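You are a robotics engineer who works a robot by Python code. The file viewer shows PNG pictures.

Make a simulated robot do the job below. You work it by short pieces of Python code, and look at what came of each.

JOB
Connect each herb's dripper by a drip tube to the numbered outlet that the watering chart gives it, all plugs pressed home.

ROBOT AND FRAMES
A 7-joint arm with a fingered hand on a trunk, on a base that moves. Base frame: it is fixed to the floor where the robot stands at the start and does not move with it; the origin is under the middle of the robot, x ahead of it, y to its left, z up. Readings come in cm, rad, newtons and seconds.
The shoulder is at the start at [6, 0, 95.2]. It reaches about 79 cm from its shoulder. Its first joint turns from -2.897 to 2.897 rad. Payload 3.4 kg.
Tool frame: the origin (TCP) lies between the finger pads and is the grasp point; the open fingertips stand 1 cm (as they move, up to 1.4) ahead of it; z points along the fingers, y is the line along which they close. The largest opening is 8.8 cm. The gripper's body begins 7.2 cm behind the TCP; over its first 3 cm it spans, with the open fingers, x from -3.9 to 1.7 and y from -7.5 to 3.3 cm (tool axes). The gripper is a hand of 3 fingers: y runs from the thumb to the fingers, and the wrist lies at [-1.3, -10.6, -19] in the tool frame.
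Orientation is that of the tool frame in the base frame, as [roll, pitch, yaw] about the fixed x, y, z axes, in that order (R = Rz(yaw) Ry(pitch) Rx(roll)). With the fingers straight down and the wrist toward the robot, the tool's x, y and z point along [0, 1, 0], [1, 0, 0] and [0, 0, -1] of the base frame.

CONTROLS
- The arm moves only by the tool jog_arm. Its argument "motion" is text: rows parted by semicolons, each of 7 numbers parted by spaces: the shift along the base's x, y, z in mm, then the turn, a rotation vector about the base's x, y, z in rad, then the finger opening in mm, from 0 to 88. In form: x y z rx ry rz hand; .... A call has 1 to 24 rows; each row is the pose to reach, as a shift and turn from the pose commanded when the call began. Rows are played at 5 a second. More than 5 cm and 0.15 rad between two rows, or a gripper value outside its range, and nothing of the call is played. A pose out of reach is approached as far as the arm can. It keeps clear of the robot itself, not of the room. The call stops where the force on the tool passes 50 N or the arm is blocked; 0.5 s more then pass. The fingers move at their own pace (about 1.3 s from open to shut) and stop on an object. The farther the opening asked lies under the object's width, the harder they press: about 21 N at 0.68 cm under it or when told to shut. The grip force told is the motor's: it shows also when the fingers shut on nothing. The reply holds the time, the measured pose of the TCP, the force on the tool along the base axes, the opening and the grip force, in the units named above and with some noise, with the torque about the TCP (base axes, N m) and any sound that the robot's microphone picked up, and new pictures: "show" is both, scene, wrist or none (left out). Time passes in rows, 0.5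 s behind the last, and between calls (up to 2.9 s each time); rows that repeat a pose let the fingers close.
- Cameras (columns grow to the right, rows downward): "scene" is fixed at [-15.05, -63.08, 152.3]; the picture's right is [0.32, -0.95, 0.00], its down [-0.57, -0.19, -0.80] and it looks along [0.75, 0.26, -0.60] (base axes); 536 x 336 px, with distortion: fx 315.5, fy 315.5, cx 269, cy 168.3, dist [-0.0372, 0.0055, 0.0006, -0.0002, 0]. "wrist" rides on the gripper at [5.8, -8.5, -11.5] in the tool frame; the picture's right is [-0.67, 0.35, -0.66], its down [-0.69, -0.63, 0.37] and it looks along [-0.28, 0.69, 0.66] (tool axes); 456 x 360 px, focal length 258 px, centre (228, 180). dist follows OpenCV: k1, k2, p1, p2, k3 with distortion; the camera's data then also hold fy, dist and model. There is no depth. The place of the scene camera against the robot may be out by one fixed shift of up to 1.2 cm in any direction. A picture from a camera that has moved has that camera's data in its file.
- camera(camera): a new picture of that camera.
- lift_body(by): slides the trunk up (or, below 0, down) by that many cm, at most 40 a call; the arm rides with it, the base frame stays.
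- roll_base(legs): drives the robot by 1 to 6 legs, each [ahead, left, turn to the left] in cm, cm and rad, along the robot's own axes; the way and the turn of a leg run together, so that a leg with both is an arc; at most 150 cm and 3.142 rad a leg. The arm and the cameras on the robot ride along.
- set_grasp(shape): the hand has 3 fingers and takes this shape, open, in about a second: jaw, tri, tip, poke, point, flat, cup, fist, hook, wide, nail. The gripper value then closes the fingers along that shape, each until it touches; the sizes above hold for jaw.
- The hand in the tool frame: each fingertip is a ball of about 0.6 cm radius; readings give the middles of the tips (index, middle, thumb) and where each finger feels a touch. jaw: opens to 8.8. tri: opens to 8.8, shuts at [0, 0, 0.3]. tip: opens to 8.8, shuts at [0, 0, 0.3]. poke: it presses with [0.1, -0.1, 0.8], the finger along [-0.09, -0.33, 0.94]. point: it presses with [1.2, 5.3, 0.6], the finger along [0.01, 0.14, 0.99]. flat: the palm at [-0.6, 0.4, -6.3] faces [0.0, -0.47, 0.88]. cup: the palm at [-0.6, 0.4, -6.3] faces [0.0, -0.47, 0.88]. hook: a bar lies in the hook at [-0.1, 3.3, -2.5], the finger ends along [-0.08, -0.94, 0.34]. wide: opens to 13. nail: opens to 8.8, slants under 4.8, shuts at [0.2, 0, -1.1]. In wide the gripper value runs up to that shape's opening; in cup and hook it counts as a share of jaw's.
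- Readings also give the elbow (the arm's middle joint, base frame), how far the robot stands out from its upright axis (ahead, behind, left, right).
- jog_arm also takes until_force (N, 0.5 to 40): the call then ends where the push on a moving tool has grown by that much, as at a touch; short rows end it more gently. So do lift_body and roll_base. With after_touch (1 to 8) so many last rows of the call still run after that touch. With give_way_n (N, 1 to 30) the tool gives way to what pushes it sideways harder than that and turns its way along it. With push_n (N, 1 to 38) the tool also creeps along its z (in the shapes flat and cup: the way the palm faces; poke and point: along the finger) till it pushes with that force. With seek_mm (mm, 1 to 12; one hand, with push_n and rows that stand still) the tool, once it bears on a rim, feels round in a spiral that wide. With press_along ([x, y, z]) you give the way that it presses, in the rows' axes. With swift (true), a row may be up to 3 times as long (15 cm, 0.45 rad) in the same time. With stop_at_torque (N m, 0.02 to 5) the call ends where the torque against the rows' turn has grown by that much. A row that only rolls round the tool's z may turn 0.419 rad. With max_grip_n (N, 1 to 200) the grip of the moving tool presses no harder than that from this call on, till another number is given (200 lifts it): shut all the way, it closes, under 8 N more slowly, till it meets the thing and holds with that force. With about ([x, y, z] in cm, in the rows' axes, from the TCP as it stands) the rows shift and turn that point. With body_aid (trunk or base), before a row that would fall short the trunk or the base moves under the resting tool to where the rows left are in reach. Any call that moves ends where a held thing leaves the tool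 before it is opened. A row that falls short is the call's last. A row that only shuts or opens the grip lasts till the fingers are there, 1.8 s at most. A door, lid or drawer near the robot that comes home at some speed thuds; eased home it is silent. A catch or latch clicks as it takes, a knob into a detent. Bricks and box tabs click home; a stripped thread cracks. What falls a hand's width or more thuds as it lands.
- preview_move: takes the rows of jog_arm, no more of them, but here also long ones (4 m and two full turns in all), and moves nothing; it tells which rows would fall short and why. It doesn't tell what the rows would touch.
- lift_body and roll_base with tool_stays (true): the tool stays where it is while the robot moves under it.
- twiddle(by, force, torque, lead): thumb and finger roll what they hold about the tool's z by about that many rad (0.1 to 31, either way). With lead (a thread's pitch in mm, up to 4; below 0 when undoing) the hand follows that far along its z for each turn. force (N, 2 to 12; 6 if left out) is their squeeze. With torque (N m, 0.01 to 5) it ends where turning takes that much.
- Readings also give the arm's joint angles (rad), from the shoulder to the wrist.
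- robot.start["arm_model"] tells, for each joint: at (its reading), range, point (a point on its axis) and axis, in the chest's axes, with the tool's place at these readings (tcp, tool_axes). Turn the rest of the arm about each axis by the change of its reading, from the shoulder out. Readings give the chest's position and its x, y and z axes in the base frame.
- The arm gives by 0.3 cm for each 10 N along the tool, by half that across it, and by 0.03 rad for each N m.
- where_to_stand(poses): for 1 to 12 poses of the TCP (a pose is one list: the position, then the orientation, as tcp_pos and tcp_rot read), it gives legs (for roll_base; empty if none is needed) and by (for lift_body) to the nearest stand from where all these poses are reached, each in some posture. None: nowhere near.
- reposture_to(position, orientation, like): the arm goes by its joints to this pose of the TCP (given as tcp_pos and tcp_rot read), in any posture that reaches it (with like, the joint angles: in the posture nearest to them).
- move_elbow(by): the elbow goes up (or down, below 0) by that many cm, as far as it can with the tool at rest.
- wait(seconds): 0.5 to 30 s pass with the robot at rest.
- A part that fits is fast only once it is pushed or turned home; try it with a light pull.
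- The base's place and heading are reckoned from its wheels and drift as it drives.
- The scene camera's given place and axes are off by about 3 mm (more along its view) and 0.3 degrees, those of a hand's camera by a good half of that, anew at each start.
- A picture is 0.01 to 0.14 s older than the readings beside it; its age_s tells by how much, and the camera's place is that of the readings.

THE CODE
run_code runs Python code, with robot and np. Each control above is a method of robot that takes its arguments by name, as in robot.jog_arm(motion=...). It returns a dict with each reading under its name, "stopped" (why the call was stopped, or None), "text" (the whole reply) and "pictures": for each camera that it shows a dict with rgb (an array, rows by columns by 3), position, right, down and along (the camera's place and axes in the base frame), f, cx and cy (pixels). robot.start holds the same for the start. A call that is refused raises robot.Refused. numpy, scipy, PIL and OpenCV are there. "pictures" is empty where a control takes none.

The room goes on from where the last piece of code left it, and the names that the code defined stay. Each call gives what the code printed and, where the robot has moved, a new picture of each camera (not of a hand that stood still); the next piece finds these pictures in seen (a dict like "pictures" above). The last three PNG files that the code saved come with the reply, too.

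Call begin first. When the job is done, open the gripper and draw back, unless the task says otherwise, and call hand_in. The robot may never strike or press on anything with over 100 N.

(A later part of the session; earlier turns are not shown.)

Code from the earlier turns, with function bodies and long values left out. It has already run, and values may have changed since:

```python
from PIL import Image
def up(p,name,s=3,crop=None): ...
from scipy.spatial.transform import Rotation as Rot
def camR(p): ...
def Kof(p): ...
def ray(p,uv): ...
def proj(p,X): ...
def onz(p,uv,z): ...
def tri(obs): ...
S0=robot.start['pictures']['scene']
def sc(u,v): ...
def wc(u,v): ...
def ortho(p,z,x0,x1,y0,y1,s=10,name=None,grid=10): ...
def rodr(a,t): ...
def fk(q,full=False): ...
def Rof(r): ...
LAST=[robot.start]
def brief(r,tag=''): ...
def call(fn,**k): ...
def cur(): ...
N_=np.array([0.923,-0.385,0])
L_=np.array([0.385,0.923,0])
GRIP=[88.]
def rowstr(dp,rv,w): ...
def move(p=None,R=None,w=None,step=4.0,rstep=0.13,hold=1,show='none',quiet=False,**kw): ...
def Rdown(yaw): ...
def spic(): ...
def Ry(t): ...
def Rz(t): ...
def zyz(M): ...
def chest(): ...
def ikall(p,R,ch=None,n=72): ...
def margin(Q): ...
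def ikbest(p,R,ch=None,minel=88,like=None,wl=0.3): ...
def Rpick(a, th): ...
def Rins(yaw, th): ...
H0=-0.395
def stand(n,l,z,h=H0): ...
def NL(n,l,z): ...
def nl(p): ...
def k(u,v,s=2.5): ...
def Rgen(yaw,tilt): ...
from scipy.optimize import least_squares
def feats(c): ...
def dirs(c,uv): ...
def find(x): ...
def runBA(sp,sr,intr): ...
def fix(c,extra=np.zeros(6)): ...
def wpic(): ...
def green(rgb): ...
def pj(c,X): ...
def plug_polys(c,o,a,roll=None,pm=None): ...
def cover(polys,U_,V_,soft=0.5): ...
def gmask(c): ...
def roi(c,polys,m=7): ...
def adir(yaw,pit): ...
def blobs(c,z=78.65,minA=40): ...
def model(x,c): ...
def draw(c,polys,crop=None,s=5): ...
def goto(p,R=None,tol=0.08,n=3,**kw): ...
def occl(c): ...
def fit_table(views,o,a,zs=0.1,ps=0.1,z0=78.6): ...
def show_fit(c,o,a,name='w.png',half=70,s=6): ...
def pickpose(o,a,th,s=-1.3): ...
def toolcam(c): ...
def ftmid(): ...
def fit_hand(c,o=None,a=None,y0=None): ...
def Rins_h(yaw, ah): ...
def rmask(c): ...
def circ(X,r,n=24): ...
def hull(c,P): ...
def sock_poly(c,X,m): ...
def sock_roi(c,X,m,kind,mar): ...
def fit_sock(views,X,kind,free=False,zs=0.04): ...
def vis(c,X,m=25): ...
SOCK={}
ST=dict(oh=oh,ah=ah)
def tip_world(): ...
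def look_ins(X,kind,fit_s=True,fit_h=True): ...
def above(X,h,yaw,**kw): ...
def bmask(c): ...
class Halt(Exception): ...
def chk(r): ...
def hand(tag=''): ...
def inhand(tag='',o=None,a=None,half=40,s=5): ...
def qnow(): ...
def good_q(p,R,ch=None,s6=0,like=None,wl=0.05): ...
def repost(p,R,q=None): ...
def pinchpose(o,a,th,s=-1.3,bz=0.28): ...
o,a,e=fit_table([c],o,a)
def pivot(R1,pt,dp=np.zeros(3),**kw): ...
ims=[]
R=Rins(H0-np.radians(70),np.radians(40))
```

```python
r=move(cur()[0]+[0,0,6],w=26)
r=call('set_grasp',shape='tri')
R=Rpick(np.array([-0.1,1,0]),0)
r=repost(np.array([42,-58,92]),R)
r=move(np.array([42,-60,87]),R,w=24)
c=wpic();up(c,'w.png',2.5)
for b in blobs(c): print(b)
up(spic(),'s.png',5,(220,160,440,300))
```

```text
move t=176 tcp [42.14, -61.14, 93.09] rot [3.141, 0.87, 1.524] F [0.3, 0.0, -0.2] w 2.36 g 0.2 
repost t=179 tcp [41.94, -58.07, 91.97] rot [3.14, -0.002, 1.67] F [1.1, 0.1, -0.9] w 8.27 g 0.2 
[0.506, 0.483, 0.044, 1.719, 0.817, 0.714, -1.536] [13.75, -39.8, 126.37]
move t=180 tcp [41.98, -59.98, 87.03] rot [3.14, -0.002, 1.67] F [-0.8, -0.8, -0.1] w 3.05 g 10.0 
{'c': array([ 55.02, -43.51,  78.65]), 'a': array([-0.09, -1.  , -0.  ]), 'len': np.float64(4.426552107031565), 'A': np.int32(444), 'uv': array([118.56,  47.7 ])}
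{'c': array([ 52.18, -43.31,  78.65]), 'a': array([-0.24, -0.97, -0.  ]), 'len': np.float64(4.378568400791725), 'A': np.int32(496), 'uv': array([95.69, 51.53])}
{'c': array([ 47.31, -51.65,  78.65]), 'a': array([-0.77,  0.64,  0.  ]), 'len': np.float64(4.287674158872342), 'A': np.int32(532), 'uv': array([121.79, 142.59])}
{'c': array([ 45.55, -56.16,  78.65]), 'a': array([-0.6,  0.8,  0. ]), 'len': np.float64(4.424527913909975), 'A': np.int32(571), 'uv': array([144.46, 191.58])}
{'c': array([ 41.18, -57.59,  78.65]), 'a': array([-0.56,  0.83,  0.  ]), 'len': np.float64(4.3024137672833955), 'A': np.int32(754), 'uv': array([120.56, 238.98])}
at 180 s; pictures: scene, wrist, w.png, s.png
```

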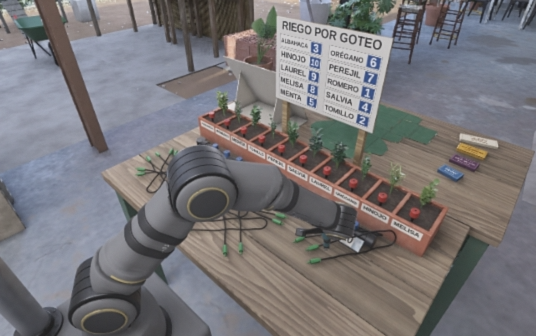

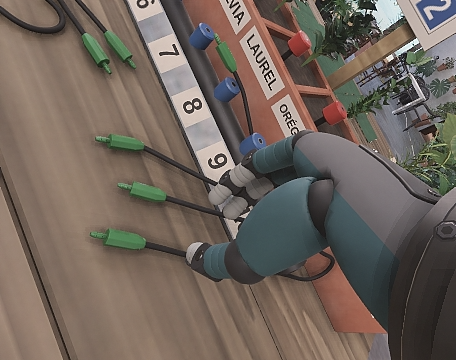

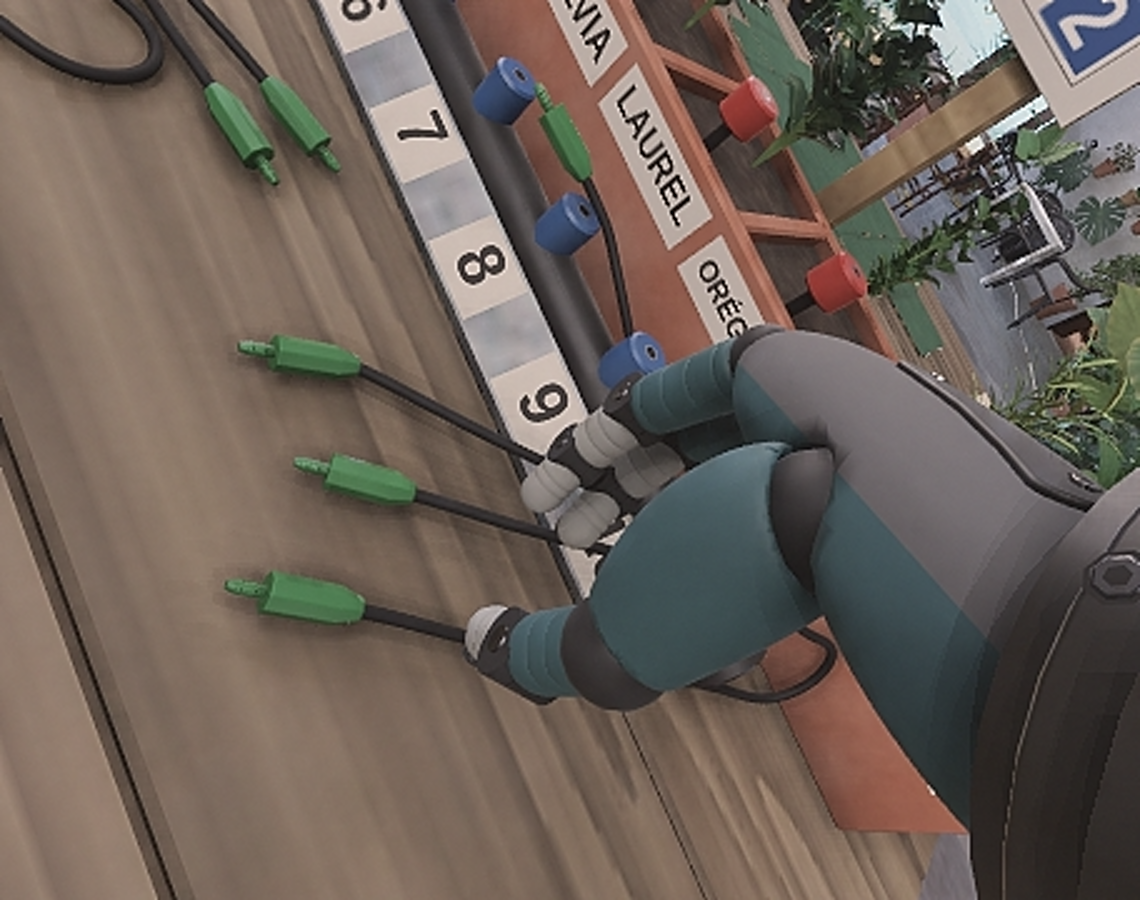

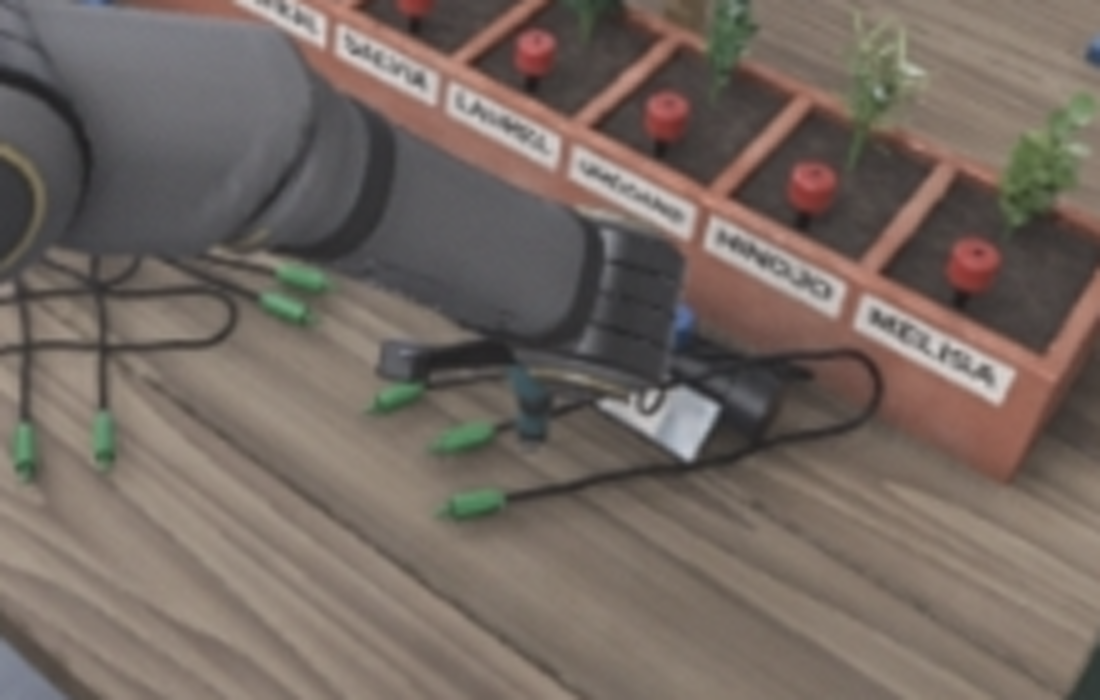

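```python
def nearest_plug(c,xy,adir_=None):
    b=min(blobs(c),key=lambda b:np.linalg.norm(b['c'][:2]-np.array(xy[:2])));a=b['a']
    if adir_ is not None and a@np.array(adir_)<0: a=-a
    return fit_table([c],b['c']+1.2*a,a)
o,a,e=nearest_plug(c,[41.2,-57.6]);print(o,a,e)
p,R=pinchpose(o,a,0,s=-1.25)
r=chk(goto(p+[0,0,3],R,w=26))
c=wpic();o,a,e=fit_table([c],o,a);print(o,a,e)
p,R=pinchpose(o,a,0,s=-1.25)
r=chk(goto(p+[0,0,0.8],R));hand('over')
r=move([p[0],p[1],78.6],R,step=0.1,until_force=2.5,hold=0);hand('touch')
r=chk(move(w=0,hold=5));hand('shut')
ims=[inhand('shut',np.array([1.3,0,0.45]),np.array([1.,0,0]))]
r=chk(move(cur()[0]+[0,0,1.5],step=0.5,hold=3));hand('lift')
ims.append(inhand('lift'))
r=call('wait',seconds=5);hand('w');ims.append(inhand('wait'))
Image.fromarray(np.hstack(ims)).save('w.png')
```

```text
[ 40.6  -56.7   78.59] [-0.56  0.83  0.05] 0.013974284175951085
[ 40.67 -56.6   78.59] [-0.58  0.81  0.06] 0.015826828739154645
over z 79.51 w 2.69 g 0.0 tips [[0.83, 1.86, 0.32], [-0.74, 1.88, 0.39], [0.04, -1.91, 0.17]] touch None mF None
move t=187 tcp [41.31, -57.63, 79.1] rot [-3.14, 0.003, 2.192] F [-1.2, 0.1, 2.8] w 2.39 g 0.0 STOP:stopped in row 10: the force on the tool changed by as much as was asked; the commanded pose now lies on the row's line, as far along as the tool got
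touch z 79.10 w 2.39 g 0.0 tips [[0.75, 1.79, 0.39], [-0.74, 1.88, 0.39], [-0.01, -1.92, 0.27]] touch [[0.96, 1.84, 1.0], None, [0.27, -2.29, 0.98]] mF None
move t=189 tcp [41.31, -57.62, 79.05] rot [-3.14, 0.001, 2.192] F [0.0, -0.1, 0.9] w 0.69 g 20.6 
shut z 79.05 w 0.69 g 20.6 tips [[0.93, 0.64, 0.29], [-0.63, 0.87, 0.21], [0.03, -1.1, 0.22]] touch [[0.84, 0.48, 0.3], [-0.73, 0.61, 0.22], [0.08, -0.74, 0.12]] mF [-0.2, -0.43, 2.16]
shut th -7.0 ay -0.10 e 0.017 off -0.45 s -0.88 w 0.69 g 20.6
move t=190 tcp [41.2, -57.66, 80.35] rot [-3.14, 0.001, 2.192] F [-0.5, -0.3, -0.6] w 0.67 g 21.2 
lift z 80.35 w 0.67 g 21.2 tips [[0.93, 0.64, 0.29], [-0.63, 0.87, 0.21], [0.03, -1.1, 0.22]] touch [[0.88, 0.42, 0.27], [-0.66, 0.58, 0.18], [0.03, -0.7, 0.2]] mF [0.06, -0.24, 0.38]
lift th -8.0 ay -0.14 e 0.028 off -0.79 s -1.04 w 0.67 g 21.2
w z 80.35 w 0.73 g 20.9 tips [[0.09, 0.82, 0.34], [-0.8, 0.74, 0.16], [0.1, -1.02, 0.13]] touch [[0.24, 0.63, 0.31], [-0.69, 0.42, 0.22], [0.0, -0.65, 0.2]] mF [-0.01, -0.05, -0.07]
wait th -11.5 ay 0.02 e 0.012 off -0.64 s -1.22 w 0.73 g 20.9
at 195 s; pictures: scene, wrist, w.png
```

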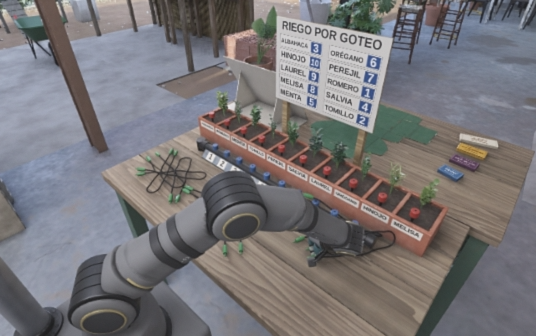

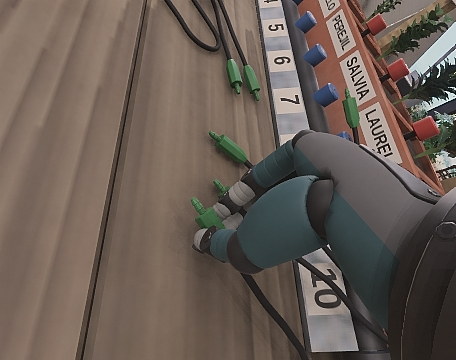

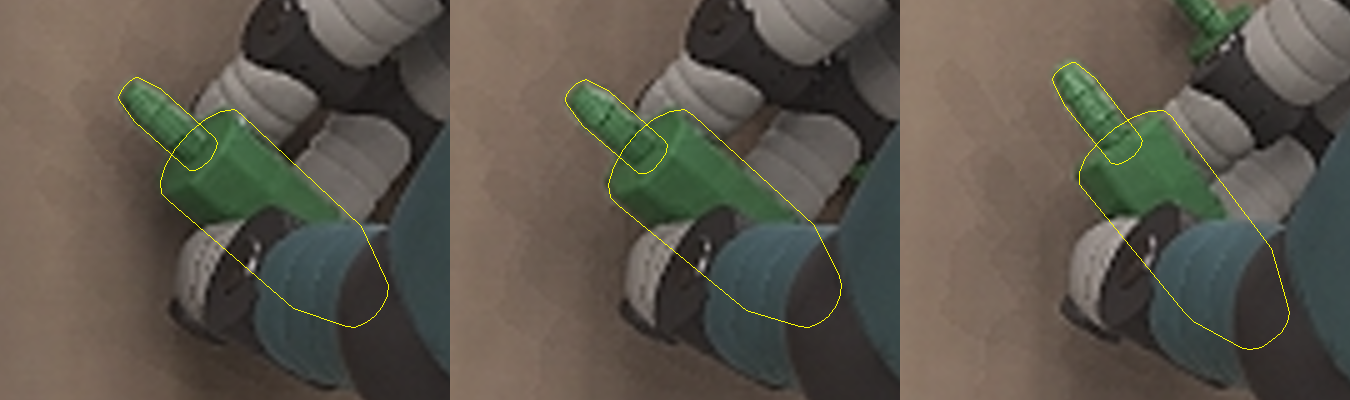

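```python
ims=[]
r=chk(move(cur()[0]+[-2,2,10],step=2.5));hand('up');ims.append(inhand('up'))
R=Rins(H0-np.radians(40),np.radians(5))
print(good_q(np.array([42,-56,91]),R))
r=chk(move(np.array([42,-56,91]),R,rstep=0.14));hand('rot');print(r['joint angles']);ims.append(inhand('rot'))
for i in range(4):
    r=call('wait',seconds=4);hand()
    if r['width']<0.2: break
    ims.append(inhand('w%d'%i))
def sheet(ims,name='w.png',n=3):
    ims=list(ims)
    while len(ims)>n and len(ims)%n: ims.append(np.zeros_like(ims[0]))
    Image.fromarray(np.vstack([np.hstack(ims[i:i+n]) for i in range(0,len(ims),n)])).save(name)
sheet(ims)
```

```text
move t=197 tcp [39.42, -55.57, 90.47] rot [-3.14, 0.003, 2.192] F [0.4, -0.2, 0.1] w 0.77 g 20.9 
up z 90.47 w 0.77 g 20.9 tips [[0.12, 0.68, 0.15], [-0.78, 0.95, 0.21], [-0.36, -1.16, 0.14]] touch [[0.14, 0.53, 0.15], [-0.78, 0.59, 0.21], [-0.45, -0.61, 0.21]] mF None
up th -0.8 ay 0.02 e 0.140 off -0.37 s -2.14 w 0.77 g 20.9
(array([ 0.23,  0.63, -0.05,  2.39, -0.23, -1.38, -1.46]), np.float64(0.17791679042658348))
move t=201 tcp [42.0, -55.93, 90.96] rot [3.118, 1.487, 2.022] F [0.2, -0.5, 0.1] w 0.64 g 21.0 
rot z 90.96 w 0.64 g 21.0 tips [[0.87, 0.81, 0.28], [-0.82, 0.94, 0.32], [-0.16, -1.03, 0.25]] touch [[0.81, 0.46, 0.33], [-1.01, 0.55, 0.28], [-0.1, -0.76, 0.24]] mF None
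[1.388, 1.138, 0.995, 2.389, -0.464, -1.072, -2.316]
rot th -5.7 ay -0.00 e 0.025 off -0.48 s -0.91 w 0.64 g 21.0
 z 90.94 w 0.58 g 21.4 tips [[0.69, 0.97, 0.4], [-0.8, 0.76, 0.22], [-0.34, -0.79, 0.06]] touch [[0.52, 0.53, 0.26], [-0.77, 0.81, 0.17], [-0.24, -0.46, 0.2]] mF [-0.07, 0.05, -0.19]
w0 th -3.2 ay -0.07 e 0.040 off -0.50 s -0.95 w 0.58 g 21.4
 z 90.95 w 0.0 g 20.9 tips [[0.63, 0.06, 0.21], [-0.7, 0.15, 0.17], [-0.04, 0.31, 0.02]] touch None mF [0.06, -0.04, -0.08]
at 210 s; pictures: scene, wrist, w.png
```

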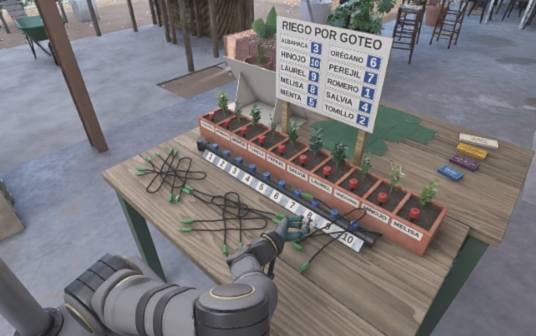

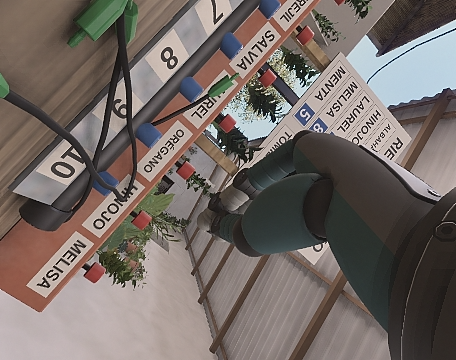

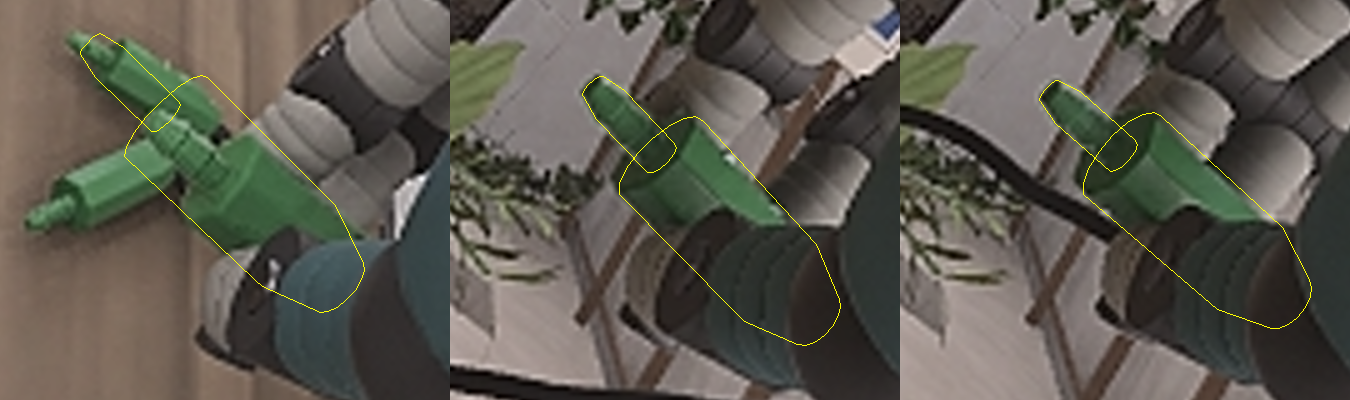

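```python
r=move(cur()[0]+[-2,0,7],w=26)
r=call('set_grasp',shape='jaw')
R=Rpick(np.array([-0.5,1,0]),0)
r=repost(np.array([40,-56,97]),R)
r=move(np.array([42,-58,88]),R,w=26,hold=4)
c=wpic();up(c,'w.png',2.5)
for b in blobs(c): print(b)
up(spic(),'s.png',5,(220,160,440,300))
```

```text
move t=211 tcp [40.1, -55.8, 98.04] rot [-3.127, 1.48, 2.061] F [-0.3, 0.0, -0.1] w 2.09 g 0.0 
repost t=216 tcp [40.03, -55.93, 96.92] rot [3.141, -0.003, 2.031] F [0.8, -0.1, 0.1] w 8.25 g 0.1 
[0.487, 0.431, -0.017, 1.621, 0.744, 1.07, -1.719] [13.06, -39.46, 127.22]
move t=218 tcp [42.06, -58.04, 87.84] rot [-3.139, 0.004, 2.034] F [0.9, 0.2, -0.3] w 2.59 g 0.0 
{'c': array([ 39.96, -36.01,  78.65]), 'a': array([-0.6, -0.8, -0. ]), 'len': np.float64(2.3138091774812075), 'A': np.int32(281), 'uv': array([ 7.85, 18.47])}
{'c': array([ 52.15, -43.33,  78.65]), 'a': array([-0.25, -0.97, -0.  ]), 'len': np.float64(4.414261261168452), 'A': np.int32(293), 'uv': array([165.14,  95.51])}
{'c': array([ 54.98, -43.56,  78.65]), 'a': array([-0.11, -0.99, -0.  ]), 'len': np.float64(4.489368228309335), 'A': np.int32(280), 'uv': array([184.15,  96.81])}
{'c': array([ 45.66, -51.8 ,  78.65]), 'a': array([ 0.98,  0.19, -0.  ]), 'len': np.float64(5.766262926787787), 'A': np.int32(840), 'uv': array([148.12, 175.26])}
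{'c': array([ 38.24, -55.47,  78.65]), 'a': array([-0.91,  0.41,  0.  ]), 'len': np.float64(4.289760414175416), 'A': np.int32(941), 'uv': array([ 83.61, 244.94])}
at 218 s; pictures: scene, wrist, w.png, s.png
```

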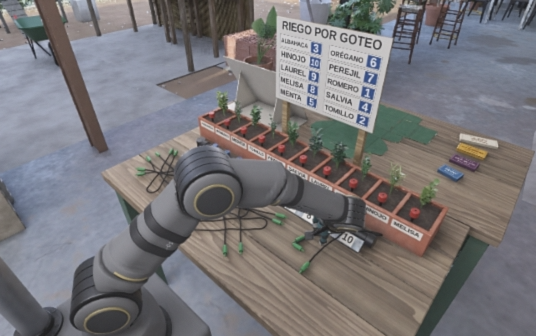

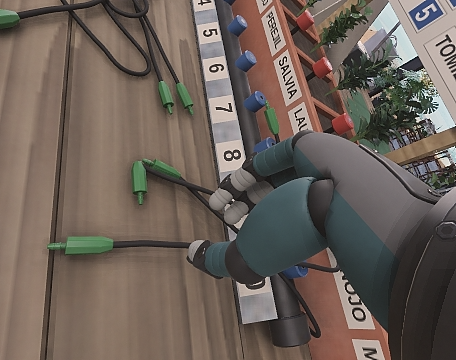

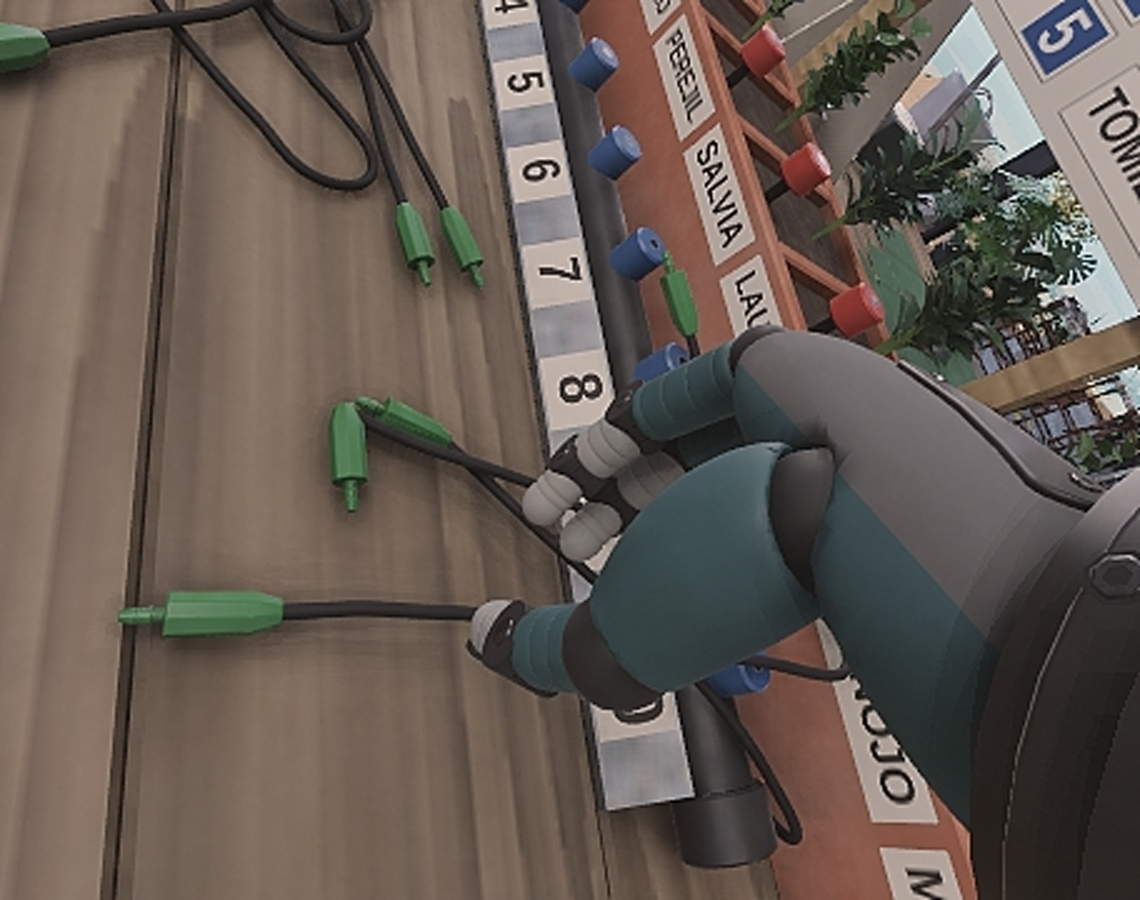

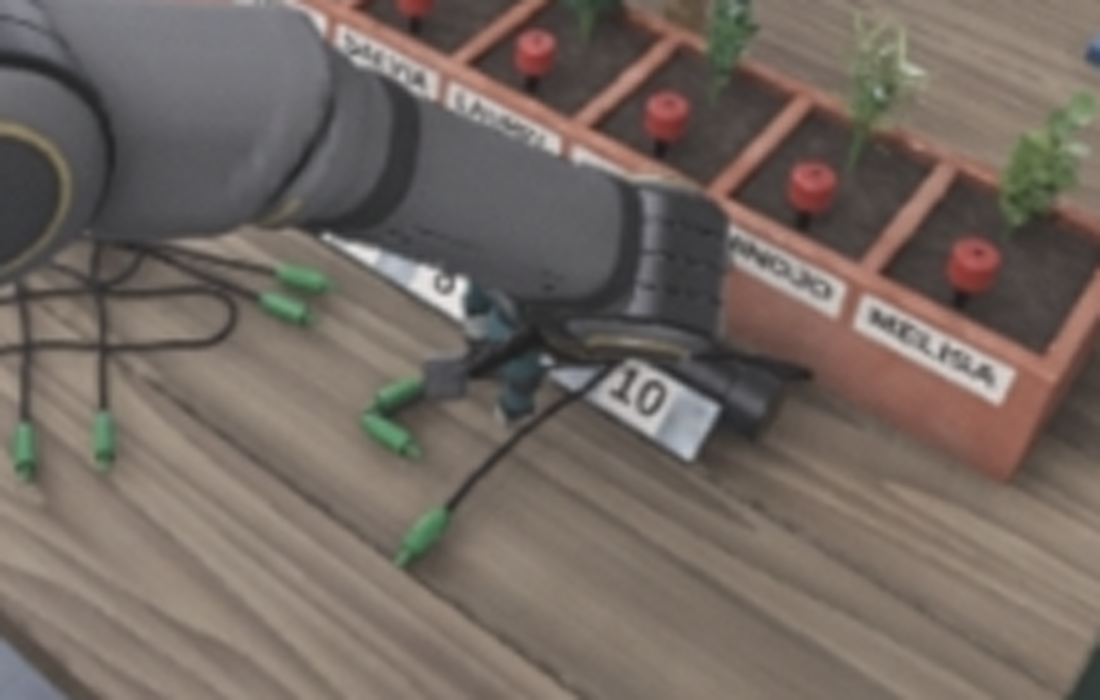

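```python
o,a,e=nearest_plug(c,[38.2,-55.5]);print(o,a,e)
p,R=pinchpose(o,a,0,s=-1.05)
r=chk(goto(p+[0,0,3],R,w=26));print(r['joint angles'])
c=wpic();o,a,e=fit_table([c],o,a);print(o,a,e)
p,R=pinchpose(o,a,0,s=-1.05)
r=chk(goto(p+[0,0,0.8],R));hand('over')
r=move([p[0],p[1],78.6],R,step=0.1,until_force=2.5,hold=0);hand('touch')
r=chk(move(w=0,hold=8,max_grip_n=6));hand('shut')
def inhand(tag='',o=None,a=None,s=5):
    c=wpic();oh,ah,e=fit_hand(c,ST['oh'] if o is None else o,ST['ah'] if a is None else a);ST['oh'],ST['ah']=oh,ah;ST['c']=c
    d=ftmid()-oh;up_=np.array([ah[2],0,-ah[0]])
    print(tag,'th %.1f ay %.2f e %.3f off %.2f s %.2f'%(np.degrees(np.arctan2(ah[2],ah[0])),ah[1],e,d@up_,d@ah),'w',LAST[0]['width'],'g',LAST[0]['grip_force'],'tip px',pj(toolcam(c),oh+1.2*ah)[0])
    return draw(toolcam(c),plug_polys(toolcam(c),oh,ah),(160,185,250,265),s)
ims=[inhand('shut',np.array([1.1,0,0.45]),np.array([1.,0,0]))]
r=chk(move(cur()[0]+[0,0,1.5],step=0.5,hold=3));hand('lift')
ims.append(inhand('lift'))
for i in range(4):
    r=call('wait',seconds=5);hand('w');ims.append(inhand('wait'))
sheet(ims)
```

```text
[ 37.27 -55.02  78.61] [-0.91  0.41  0.01] 0.01209024086081437
[0.518, 0.908, 0.051, 1.37, 0.565, 1.23, -2.306]
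[ 37.45 -54.99  78.6 ] [-0.94  0.34  0.01] 0.014129131173519608
over z 79.67 w 2.56 g 0.1 tips [[0.5, 1.92, 0.41], [-0.99, 1.89, 0.3], [0.1, -1.94, 0.22]] touch None mF None
move t=225 tcp [38.45, -55.23, 79.02] rot [-3.138, -0.004, 2.797] F [0.4, 0.4, 1.5] w 2.56 g 0.0 STOP:stopped in row 11: the force on the tool changed by as much as was asked; the commanded pose now lies on the row's line, as far along as the tool got
touch z 79.02 w 2.56 g 0.0 tips [[0.5, 2.0, 0.3], [-0.99, 1.89, 0.3], [0.1, -1.94, 0.22]] touch [[0.75, 2.02, 1.05], None, None] mF None
move t=228 tcp [38.45, -55.24, 78.98] rot [-3.136, -0.004, 2.797] F [-0.1, -0.6, -0.8] w 0.32 g 3.3 
shut z 78.98 w 0.32 g 3.3 tips [[0.56, 0.41, 0.32], [-0.89, 0.46, 0.25], [0.04, -0.83, 0.23]] touch [[0.43, 0.27, -0.54], None, [0.19, -0.59, -0.6]] mF [0.24, 0.05, 0.99]
shut th 18.6 ay -0.09 e 0.030 off -1.53 s -0.81 w 0.32 g 3.3 tip px [181.62 198.43]
move t=229 tcp [38.54, -55.28, 80.57] rot [-3.136, -0.004, 2.797] F [0.0, 0.3, -0.7] w 0.32 g 2.9 
lift z 80.57 w 0.32 g 2.9 tips [[0.56, 0.41, 0.32], [-0.89, 0.46, 0.25], [0.04, -0.83, 0.23]] touch [[0.46, 0.33, -0.5], None, [0.28, -0.64, -0.69]] mF [0.04, 0.11, -0.25]
lift th 17.2 ay -0.09 e 0.028 off -1.41 s -0.93 w 0.32 g 2.9 tip px [182.44 198.19]
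w z 80.56 w 0.24 g 3.6 tips [[0.57, 0.31, 0.34], [-0.89, 0.46, 0.25], [0.04, -0.83, 0.23]] touch [[0.5, 0.27, -0.45], None, [0.04, -0.66, -0.68]] mF [0.03, 0.03, -0.13]
wait th 17.5 ay -0.10 e 0.030 off -1.54 s -0.89 w 0.24 g 3.6 tip px [183.02 198.16]
w z 80.56 w 0.0 g 6.3 tips [[0.43, 0.15, 0.33], [-0.85, 0.12, 0.2], [-0.05, -0.91, 0.32]] touch [[0.41, 0.23, -1.14], None, [0.14, -1.04, -0.94]] mF [-0.19, 0.05, -0.01]
wait th 19.3 ay -0.10 e 0.034 off -1.42 s -0.89 w 0.0 g 6.3 tip px [181.28 202.66]
w z 80.56 w 0.0 g 6.1 tips [[0.49, 0.19, 0.26], [-0.85, 0.12, 0.2], [0.1, -0.94, 0.16]] touch [[0.52, 0.2, -1.07], None, [0.22, -0.99, -0.95]] mF [-0.03, -0.02, -0.15]
wait th 17.0 ay -0.10 e 0.030 off -1.28 s -0.93 w 0.0 g 6.1 tip px [181.01 201.36]
w z 80.56 w 0.0 g 6.0 tips [[0.5, 0.09, 0.34], [-0.85, 0.12, 0.2], [0.03, -0.69, 0.23]] touch [[0.41, 0.34, -1.24], None, [0.18, -0.7, -0.62]] mF [0.0, -0.1, 0.03]
wait th 16.3 ay -0.10 e 0.028 off -1.63 s -0.86 w 0.0 g 6.0 tip px [184.74 198.68]
at 249 s; pictures: scene, wrist, w.png
```

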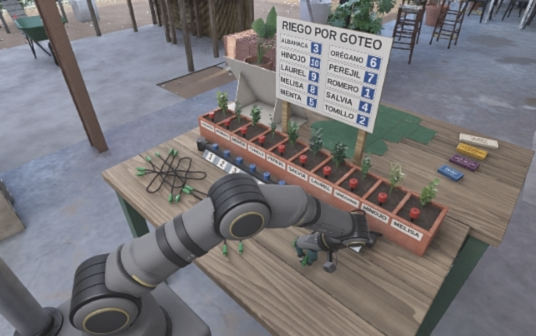

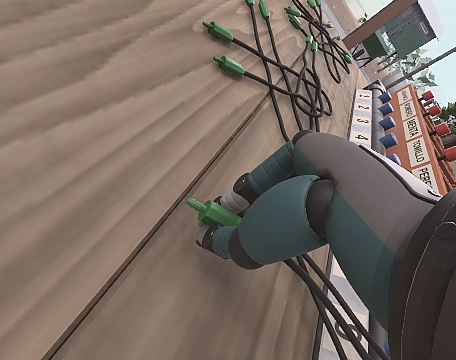

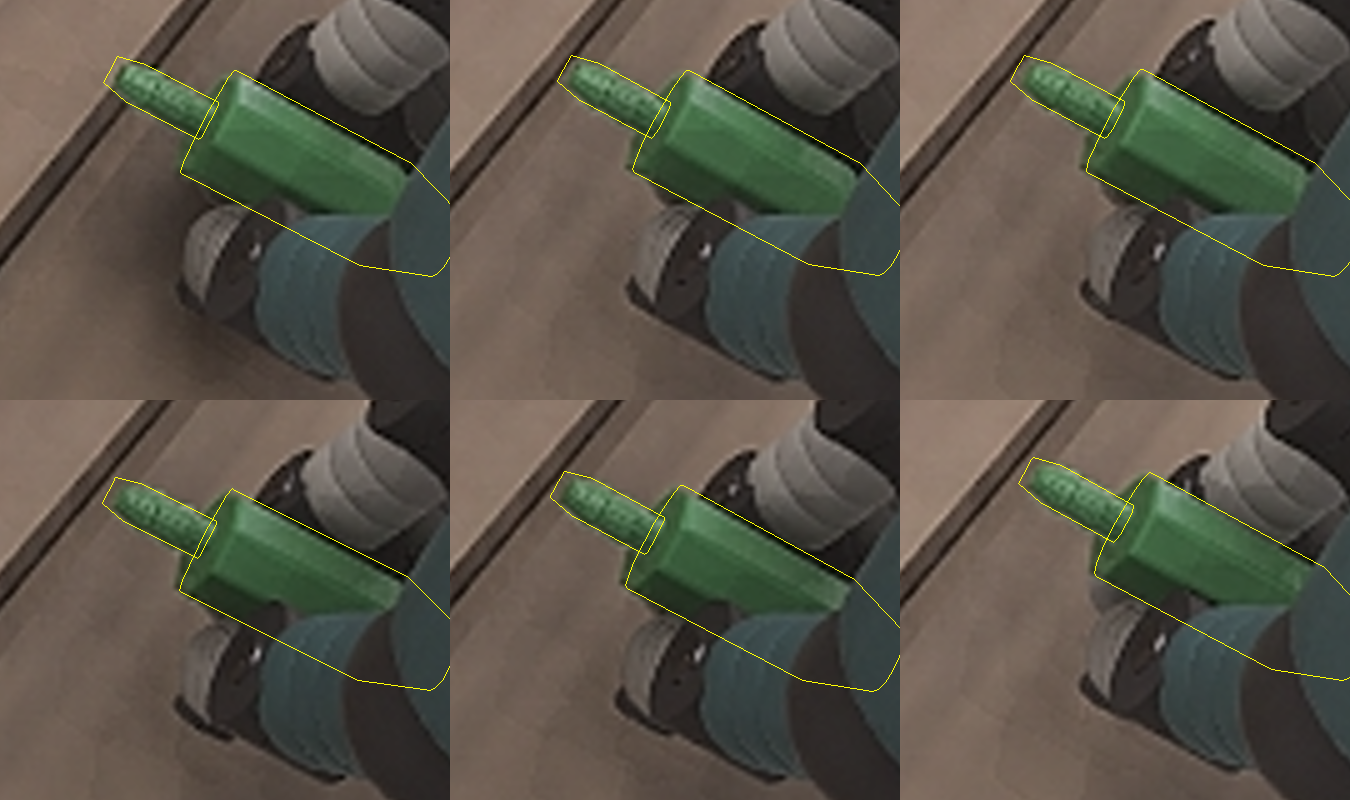

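```python
ims=[]
r=chk(move(cur()[0]+[0,0,10],step=2));hand('up');ims.append(inhand('up'))
up(spic(),'s.png',5,(220,160,440,300))
sheet(ims)
```

```text
move t=250 tcp [38.42, -55.29, 90.33] rot [-3.14, -0.005, 2.797] F [0.0, 0.3, -1.3] w 0.0 g 5.6 
up z 90.33 w 0.0 g 5.6 tips [[0.5, 0.09, 0.34], [-0.85, 0.12, 0.2], [0.03, -0.69, 0.23]] touch [[0.39, 0.21, -1.13], None, [0.09, -0.68, -0.6]] mF None
up th 9.9 ay -0.12 e 0.036 off -1.71 s -0.88 w 0.0 g 5.6 tip px [187.09 197.05]
at 250 s; pictures: scene, wrist, s.png, w.png
```

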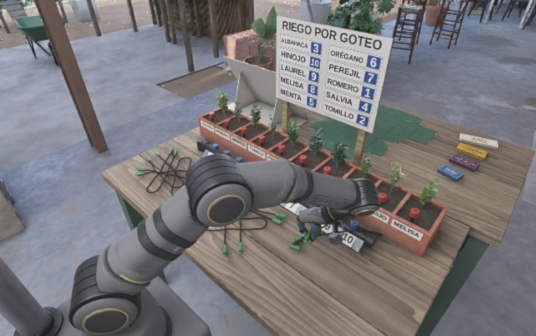

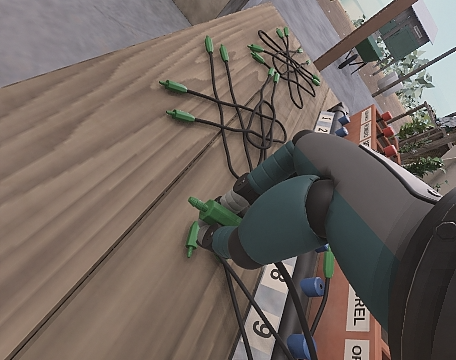

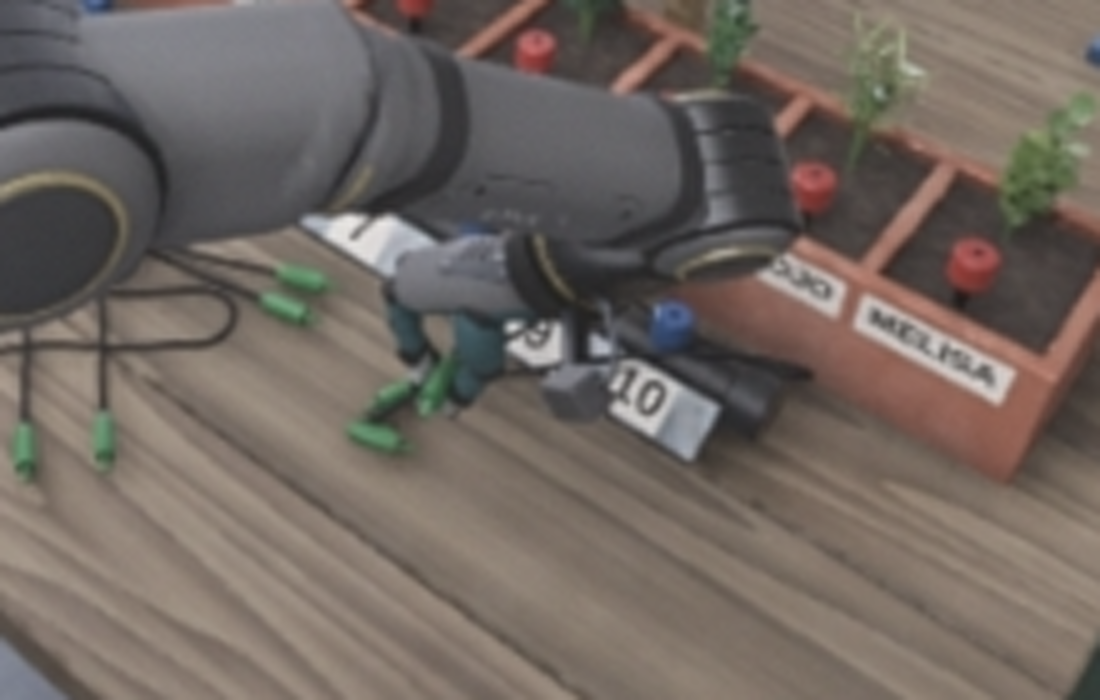

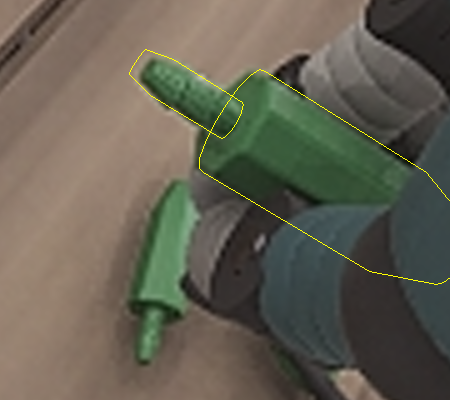

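```python
ims=[]
def pv(p,R,w=None):
    p0,R0=cur();t=robot.preview_move(motion=rowstr(np.array(p)-p0,Rot.from_matrix(R@R0.T).as_rotvec(),GRIP[0] if w is None else w))['text'];return t
R=Rins(H0-np.radians(10),np.radians(20));p=NL(52,-42,92)
print(pv(p,R))
r=chk(move(p,R,rstep=0.12));hand('rot');print(r['joint angles']);ims.append(inhand('rot'))
for i in range(2):
    r=call('wait',seconds=5);hand()
    if not r.get('touch'): break
    ims.append(inhand('w%d'%i))
sheet(ims)
up(spic(),'s.png',5,(220,160,440,300))
```

```text
every row is in reach
fingertips at the last pose, as now bent (base frame): [[32.0, -58.8, 91.7], [32.3, -59.0, 93.0], [31.6, -59.5, 92.2]]
move t=253 tcp [31.91, -58.84, 91.96] rot [3.138, 1.222, 2.568] F [-0.5, -0.3, -1.6] w 0.0 g 6.4 
rot z 91.96 w 0.0 g 6.4 tips [[0.5, 0.09, 0.34], [-0.85, 0.12, 0.2], [0.03, -0.69, 0.23]] touch [[0.51, 0.28, -1.2], None, [0.14, -0.89, -1.4]] mF None
[2.155, 1.395, 1.332, 2.238, -0.026, 0.419, -3.03]
rot th 50.3 ay 0.04 e 0.093 off -1.86 s 0.53 w 0.0 g 6.4 tip px [188.84 205.18]
 z 91.95 w 0.0 g 6.5 tips [[0.5, 0.09, 0.34], [-0.85, 0.12, 0.2], [0.03, -0.69, 0.23]] touch [[0.53, 0.28, -1.2], None, [0.24, -0.89, -1.34]] mF [-0.01, 0.11, -0.29]
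w0 th 53.1 ay 0.01 e 0.094 off -1.86 s 0.59 w 0.0 g 6.5 tip px [187.9  206.32]
 z 91.95 w 0.0 g 6.1 tips [[0.5, 0.09, 0.34], [-0.85, 0.12, 0.2], [0.03, -0.69, 0.23]] touch [[0.53, 0.33, -1.2], None, [0.31, -0.92, -1.38]] mF [-0.12, -0.02, -0.24]
w1 th 55.2 ay 0.01 e 0.094 off -1.85 s 0.65 w 0.0 g 6.1 tip px [188.05 206.52]
at 263 s; pictures: scene, wrist, w.png, s.png
```

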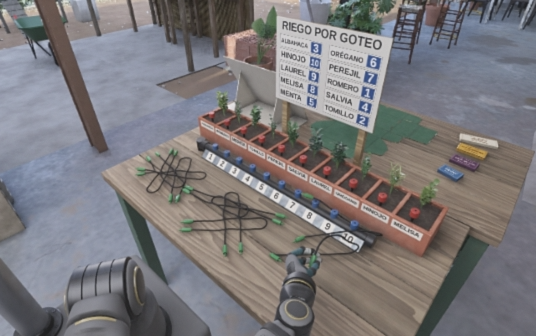

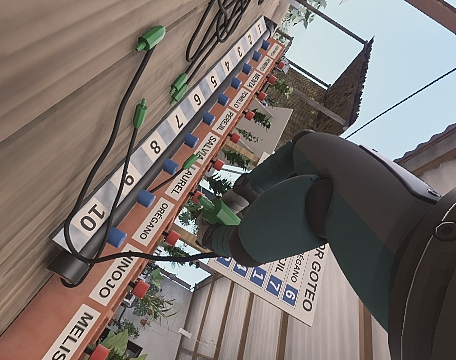

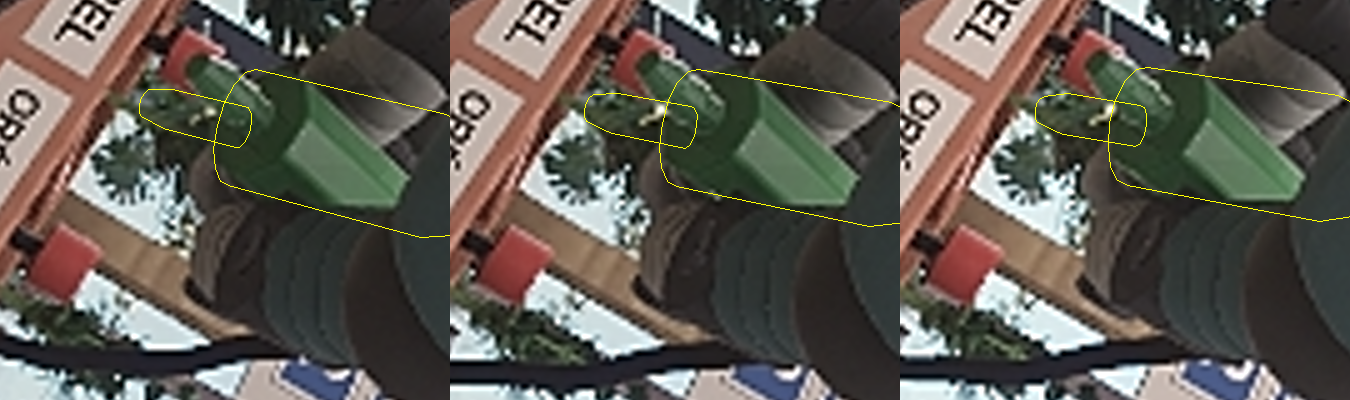

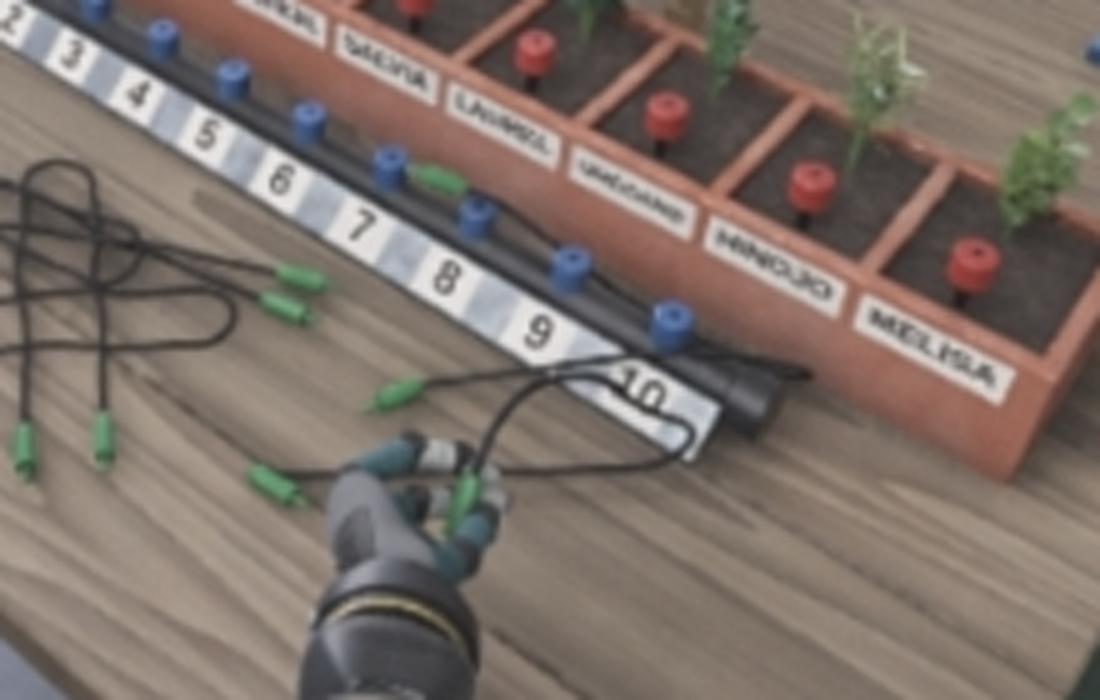

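```python
R=Rpick(-N_*0.6+L_*0.8,0)
r=move(NL(46,-40,88),R,rstep=0.14);print(r['joint angles'])
r=move(NL(45,-38,79.6),R,step=2)
r=move(w=30,hold=3)
r=move(cur()[0]+[0,0,10],step=3)
c=wpic();up(c,'w.png',2.5)
# scene camera calibration from S0
def centroid(M,uv,rad=6):
    v,u=np.mgrid[:M.shape[0],:M.shape[1]];w=M*(((u-uv[0])**2+(v-uv[1])**2)<rad*rad);return np.array([(w*u).sum(),(w*v).sum()])/w.sum()
P3=[];P2=[]
for n_,X in SOCK.items():
    Xc=X-[0,0,0.9];M=(bmask if n_[0]=='o' else rmask)(S0);uv=proj(S0,Xc)
    for it in range(3): uv=centroid(M,uv,6.5)
    P3.append(Xc);P2.append(uv)
for Xc in [(55.0,-43.57,78.65),(52.19,-43.3,78.65),(36.62,-32.41,78.65),(38.78,-36.42,78.65),(27.61,-47.57,78.65),(48.32,-59.9,78.65),(44.36,-59.43,78.65),(43.22,-16.15,78.65),(39.96,-17.4,78.65)]:
    uv=proj(S0,Xc);M=gmask(S0)
    for it in range(3): uv=centroid(M,uv,6 if Xc[0]<52 else 4)
    P3.append(np.array(Xc));P2.append(uv)
P3=np.array(P3);P2=np.array(P2)
def sadj(p,x):
    d=dict(p);d['position']=S0['position']+x[:3];d['right'],d['down'],d['along']=Rot.from_rotvec(x[3:]).as_matrix()@camR(S0);return d
s=least_squares(lambda x:np.r_[(proj(sadj(S0,x),P3)-P2).ravel()/0.3,x[:3]/0.8,x[3:]/0.005],np.zeros(6),loss='soft_l1');SX=s.x;print(np.round(SX,4).tolist(),np.abs(s.fun[:-6]*.3).round(1))
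def spic(): return sadj(robot.camera(camera='scene')['pictures']['scene'],SX)
SS=sadj(S0,SX)
Rw=Rot.from_euler('xyz',[-3.139,0.004,2.034]).as_matrix();cp=np.array([42.06,-58.04,87.84])+Rw@toolcam(c)['position']
d=np.array([38.24,-55.47,78.65])-cp
for z in (78.65,79.2,79.7,80.2): print(z,proj(SS,cp+d*(z-cp[2])/d[2]),'seen (304.4,266.4)')
```

```text
move t=266 tcp [26.84, -54.63, 88.35] rot [-3.137, 0.003, 1.819] F [0.5, 1.0, 0.5] w 0.0 g 5.6 
[1.751, 0.531, 1.073, 2.176, 0.307, 0.6, -1.658]
move t=268 tcp [27.04, -52.31, 79.47] rot [3.136, 0.003, 1.821] F [0.5, 0.5, 0.0] w 0.0 g 6.2 
move t=270 tcp [27.0, -52.34, 79.45] rot [3.136, 0.003, 1.821] F [0.0, 0.3, -1.3] w 3.12 g 0.0 
move t=271 tcp [27.03, -52.51, 89.49] rot [3.136, 0.005, 1.821] F [-0.3, 0.0, 0.1] w 3.12 g 0.1 
[0.0136, 0.2808, 0.7417, -0.0004, -0.0066, -0.0019] [0.7 0.6 0.5 0.7 0.4 0.6 0.3 0.6 0.3 0.6 0.1 0.4 0.  0.6 0.  0.4 0.1 0.4 0.2 0.3 0.6 0.  0.6 1.4 0.7 0.6 0.3 0.6 0.9 0.2 1.3 0.  1.5 0.1 0.2 0.3 0.4
 0.8]
78.65 [303.7  266.85] seen (304.4,266.4)
79.2 [303.8  266.18] seen (304.4,266.4)
79.7 [303.89 265.56] seen (304.4,266.4)
80.2 [303.98 264.94] seen (304.4,266.4)
at 271 s; pictures: scene, wrist, w.png
```

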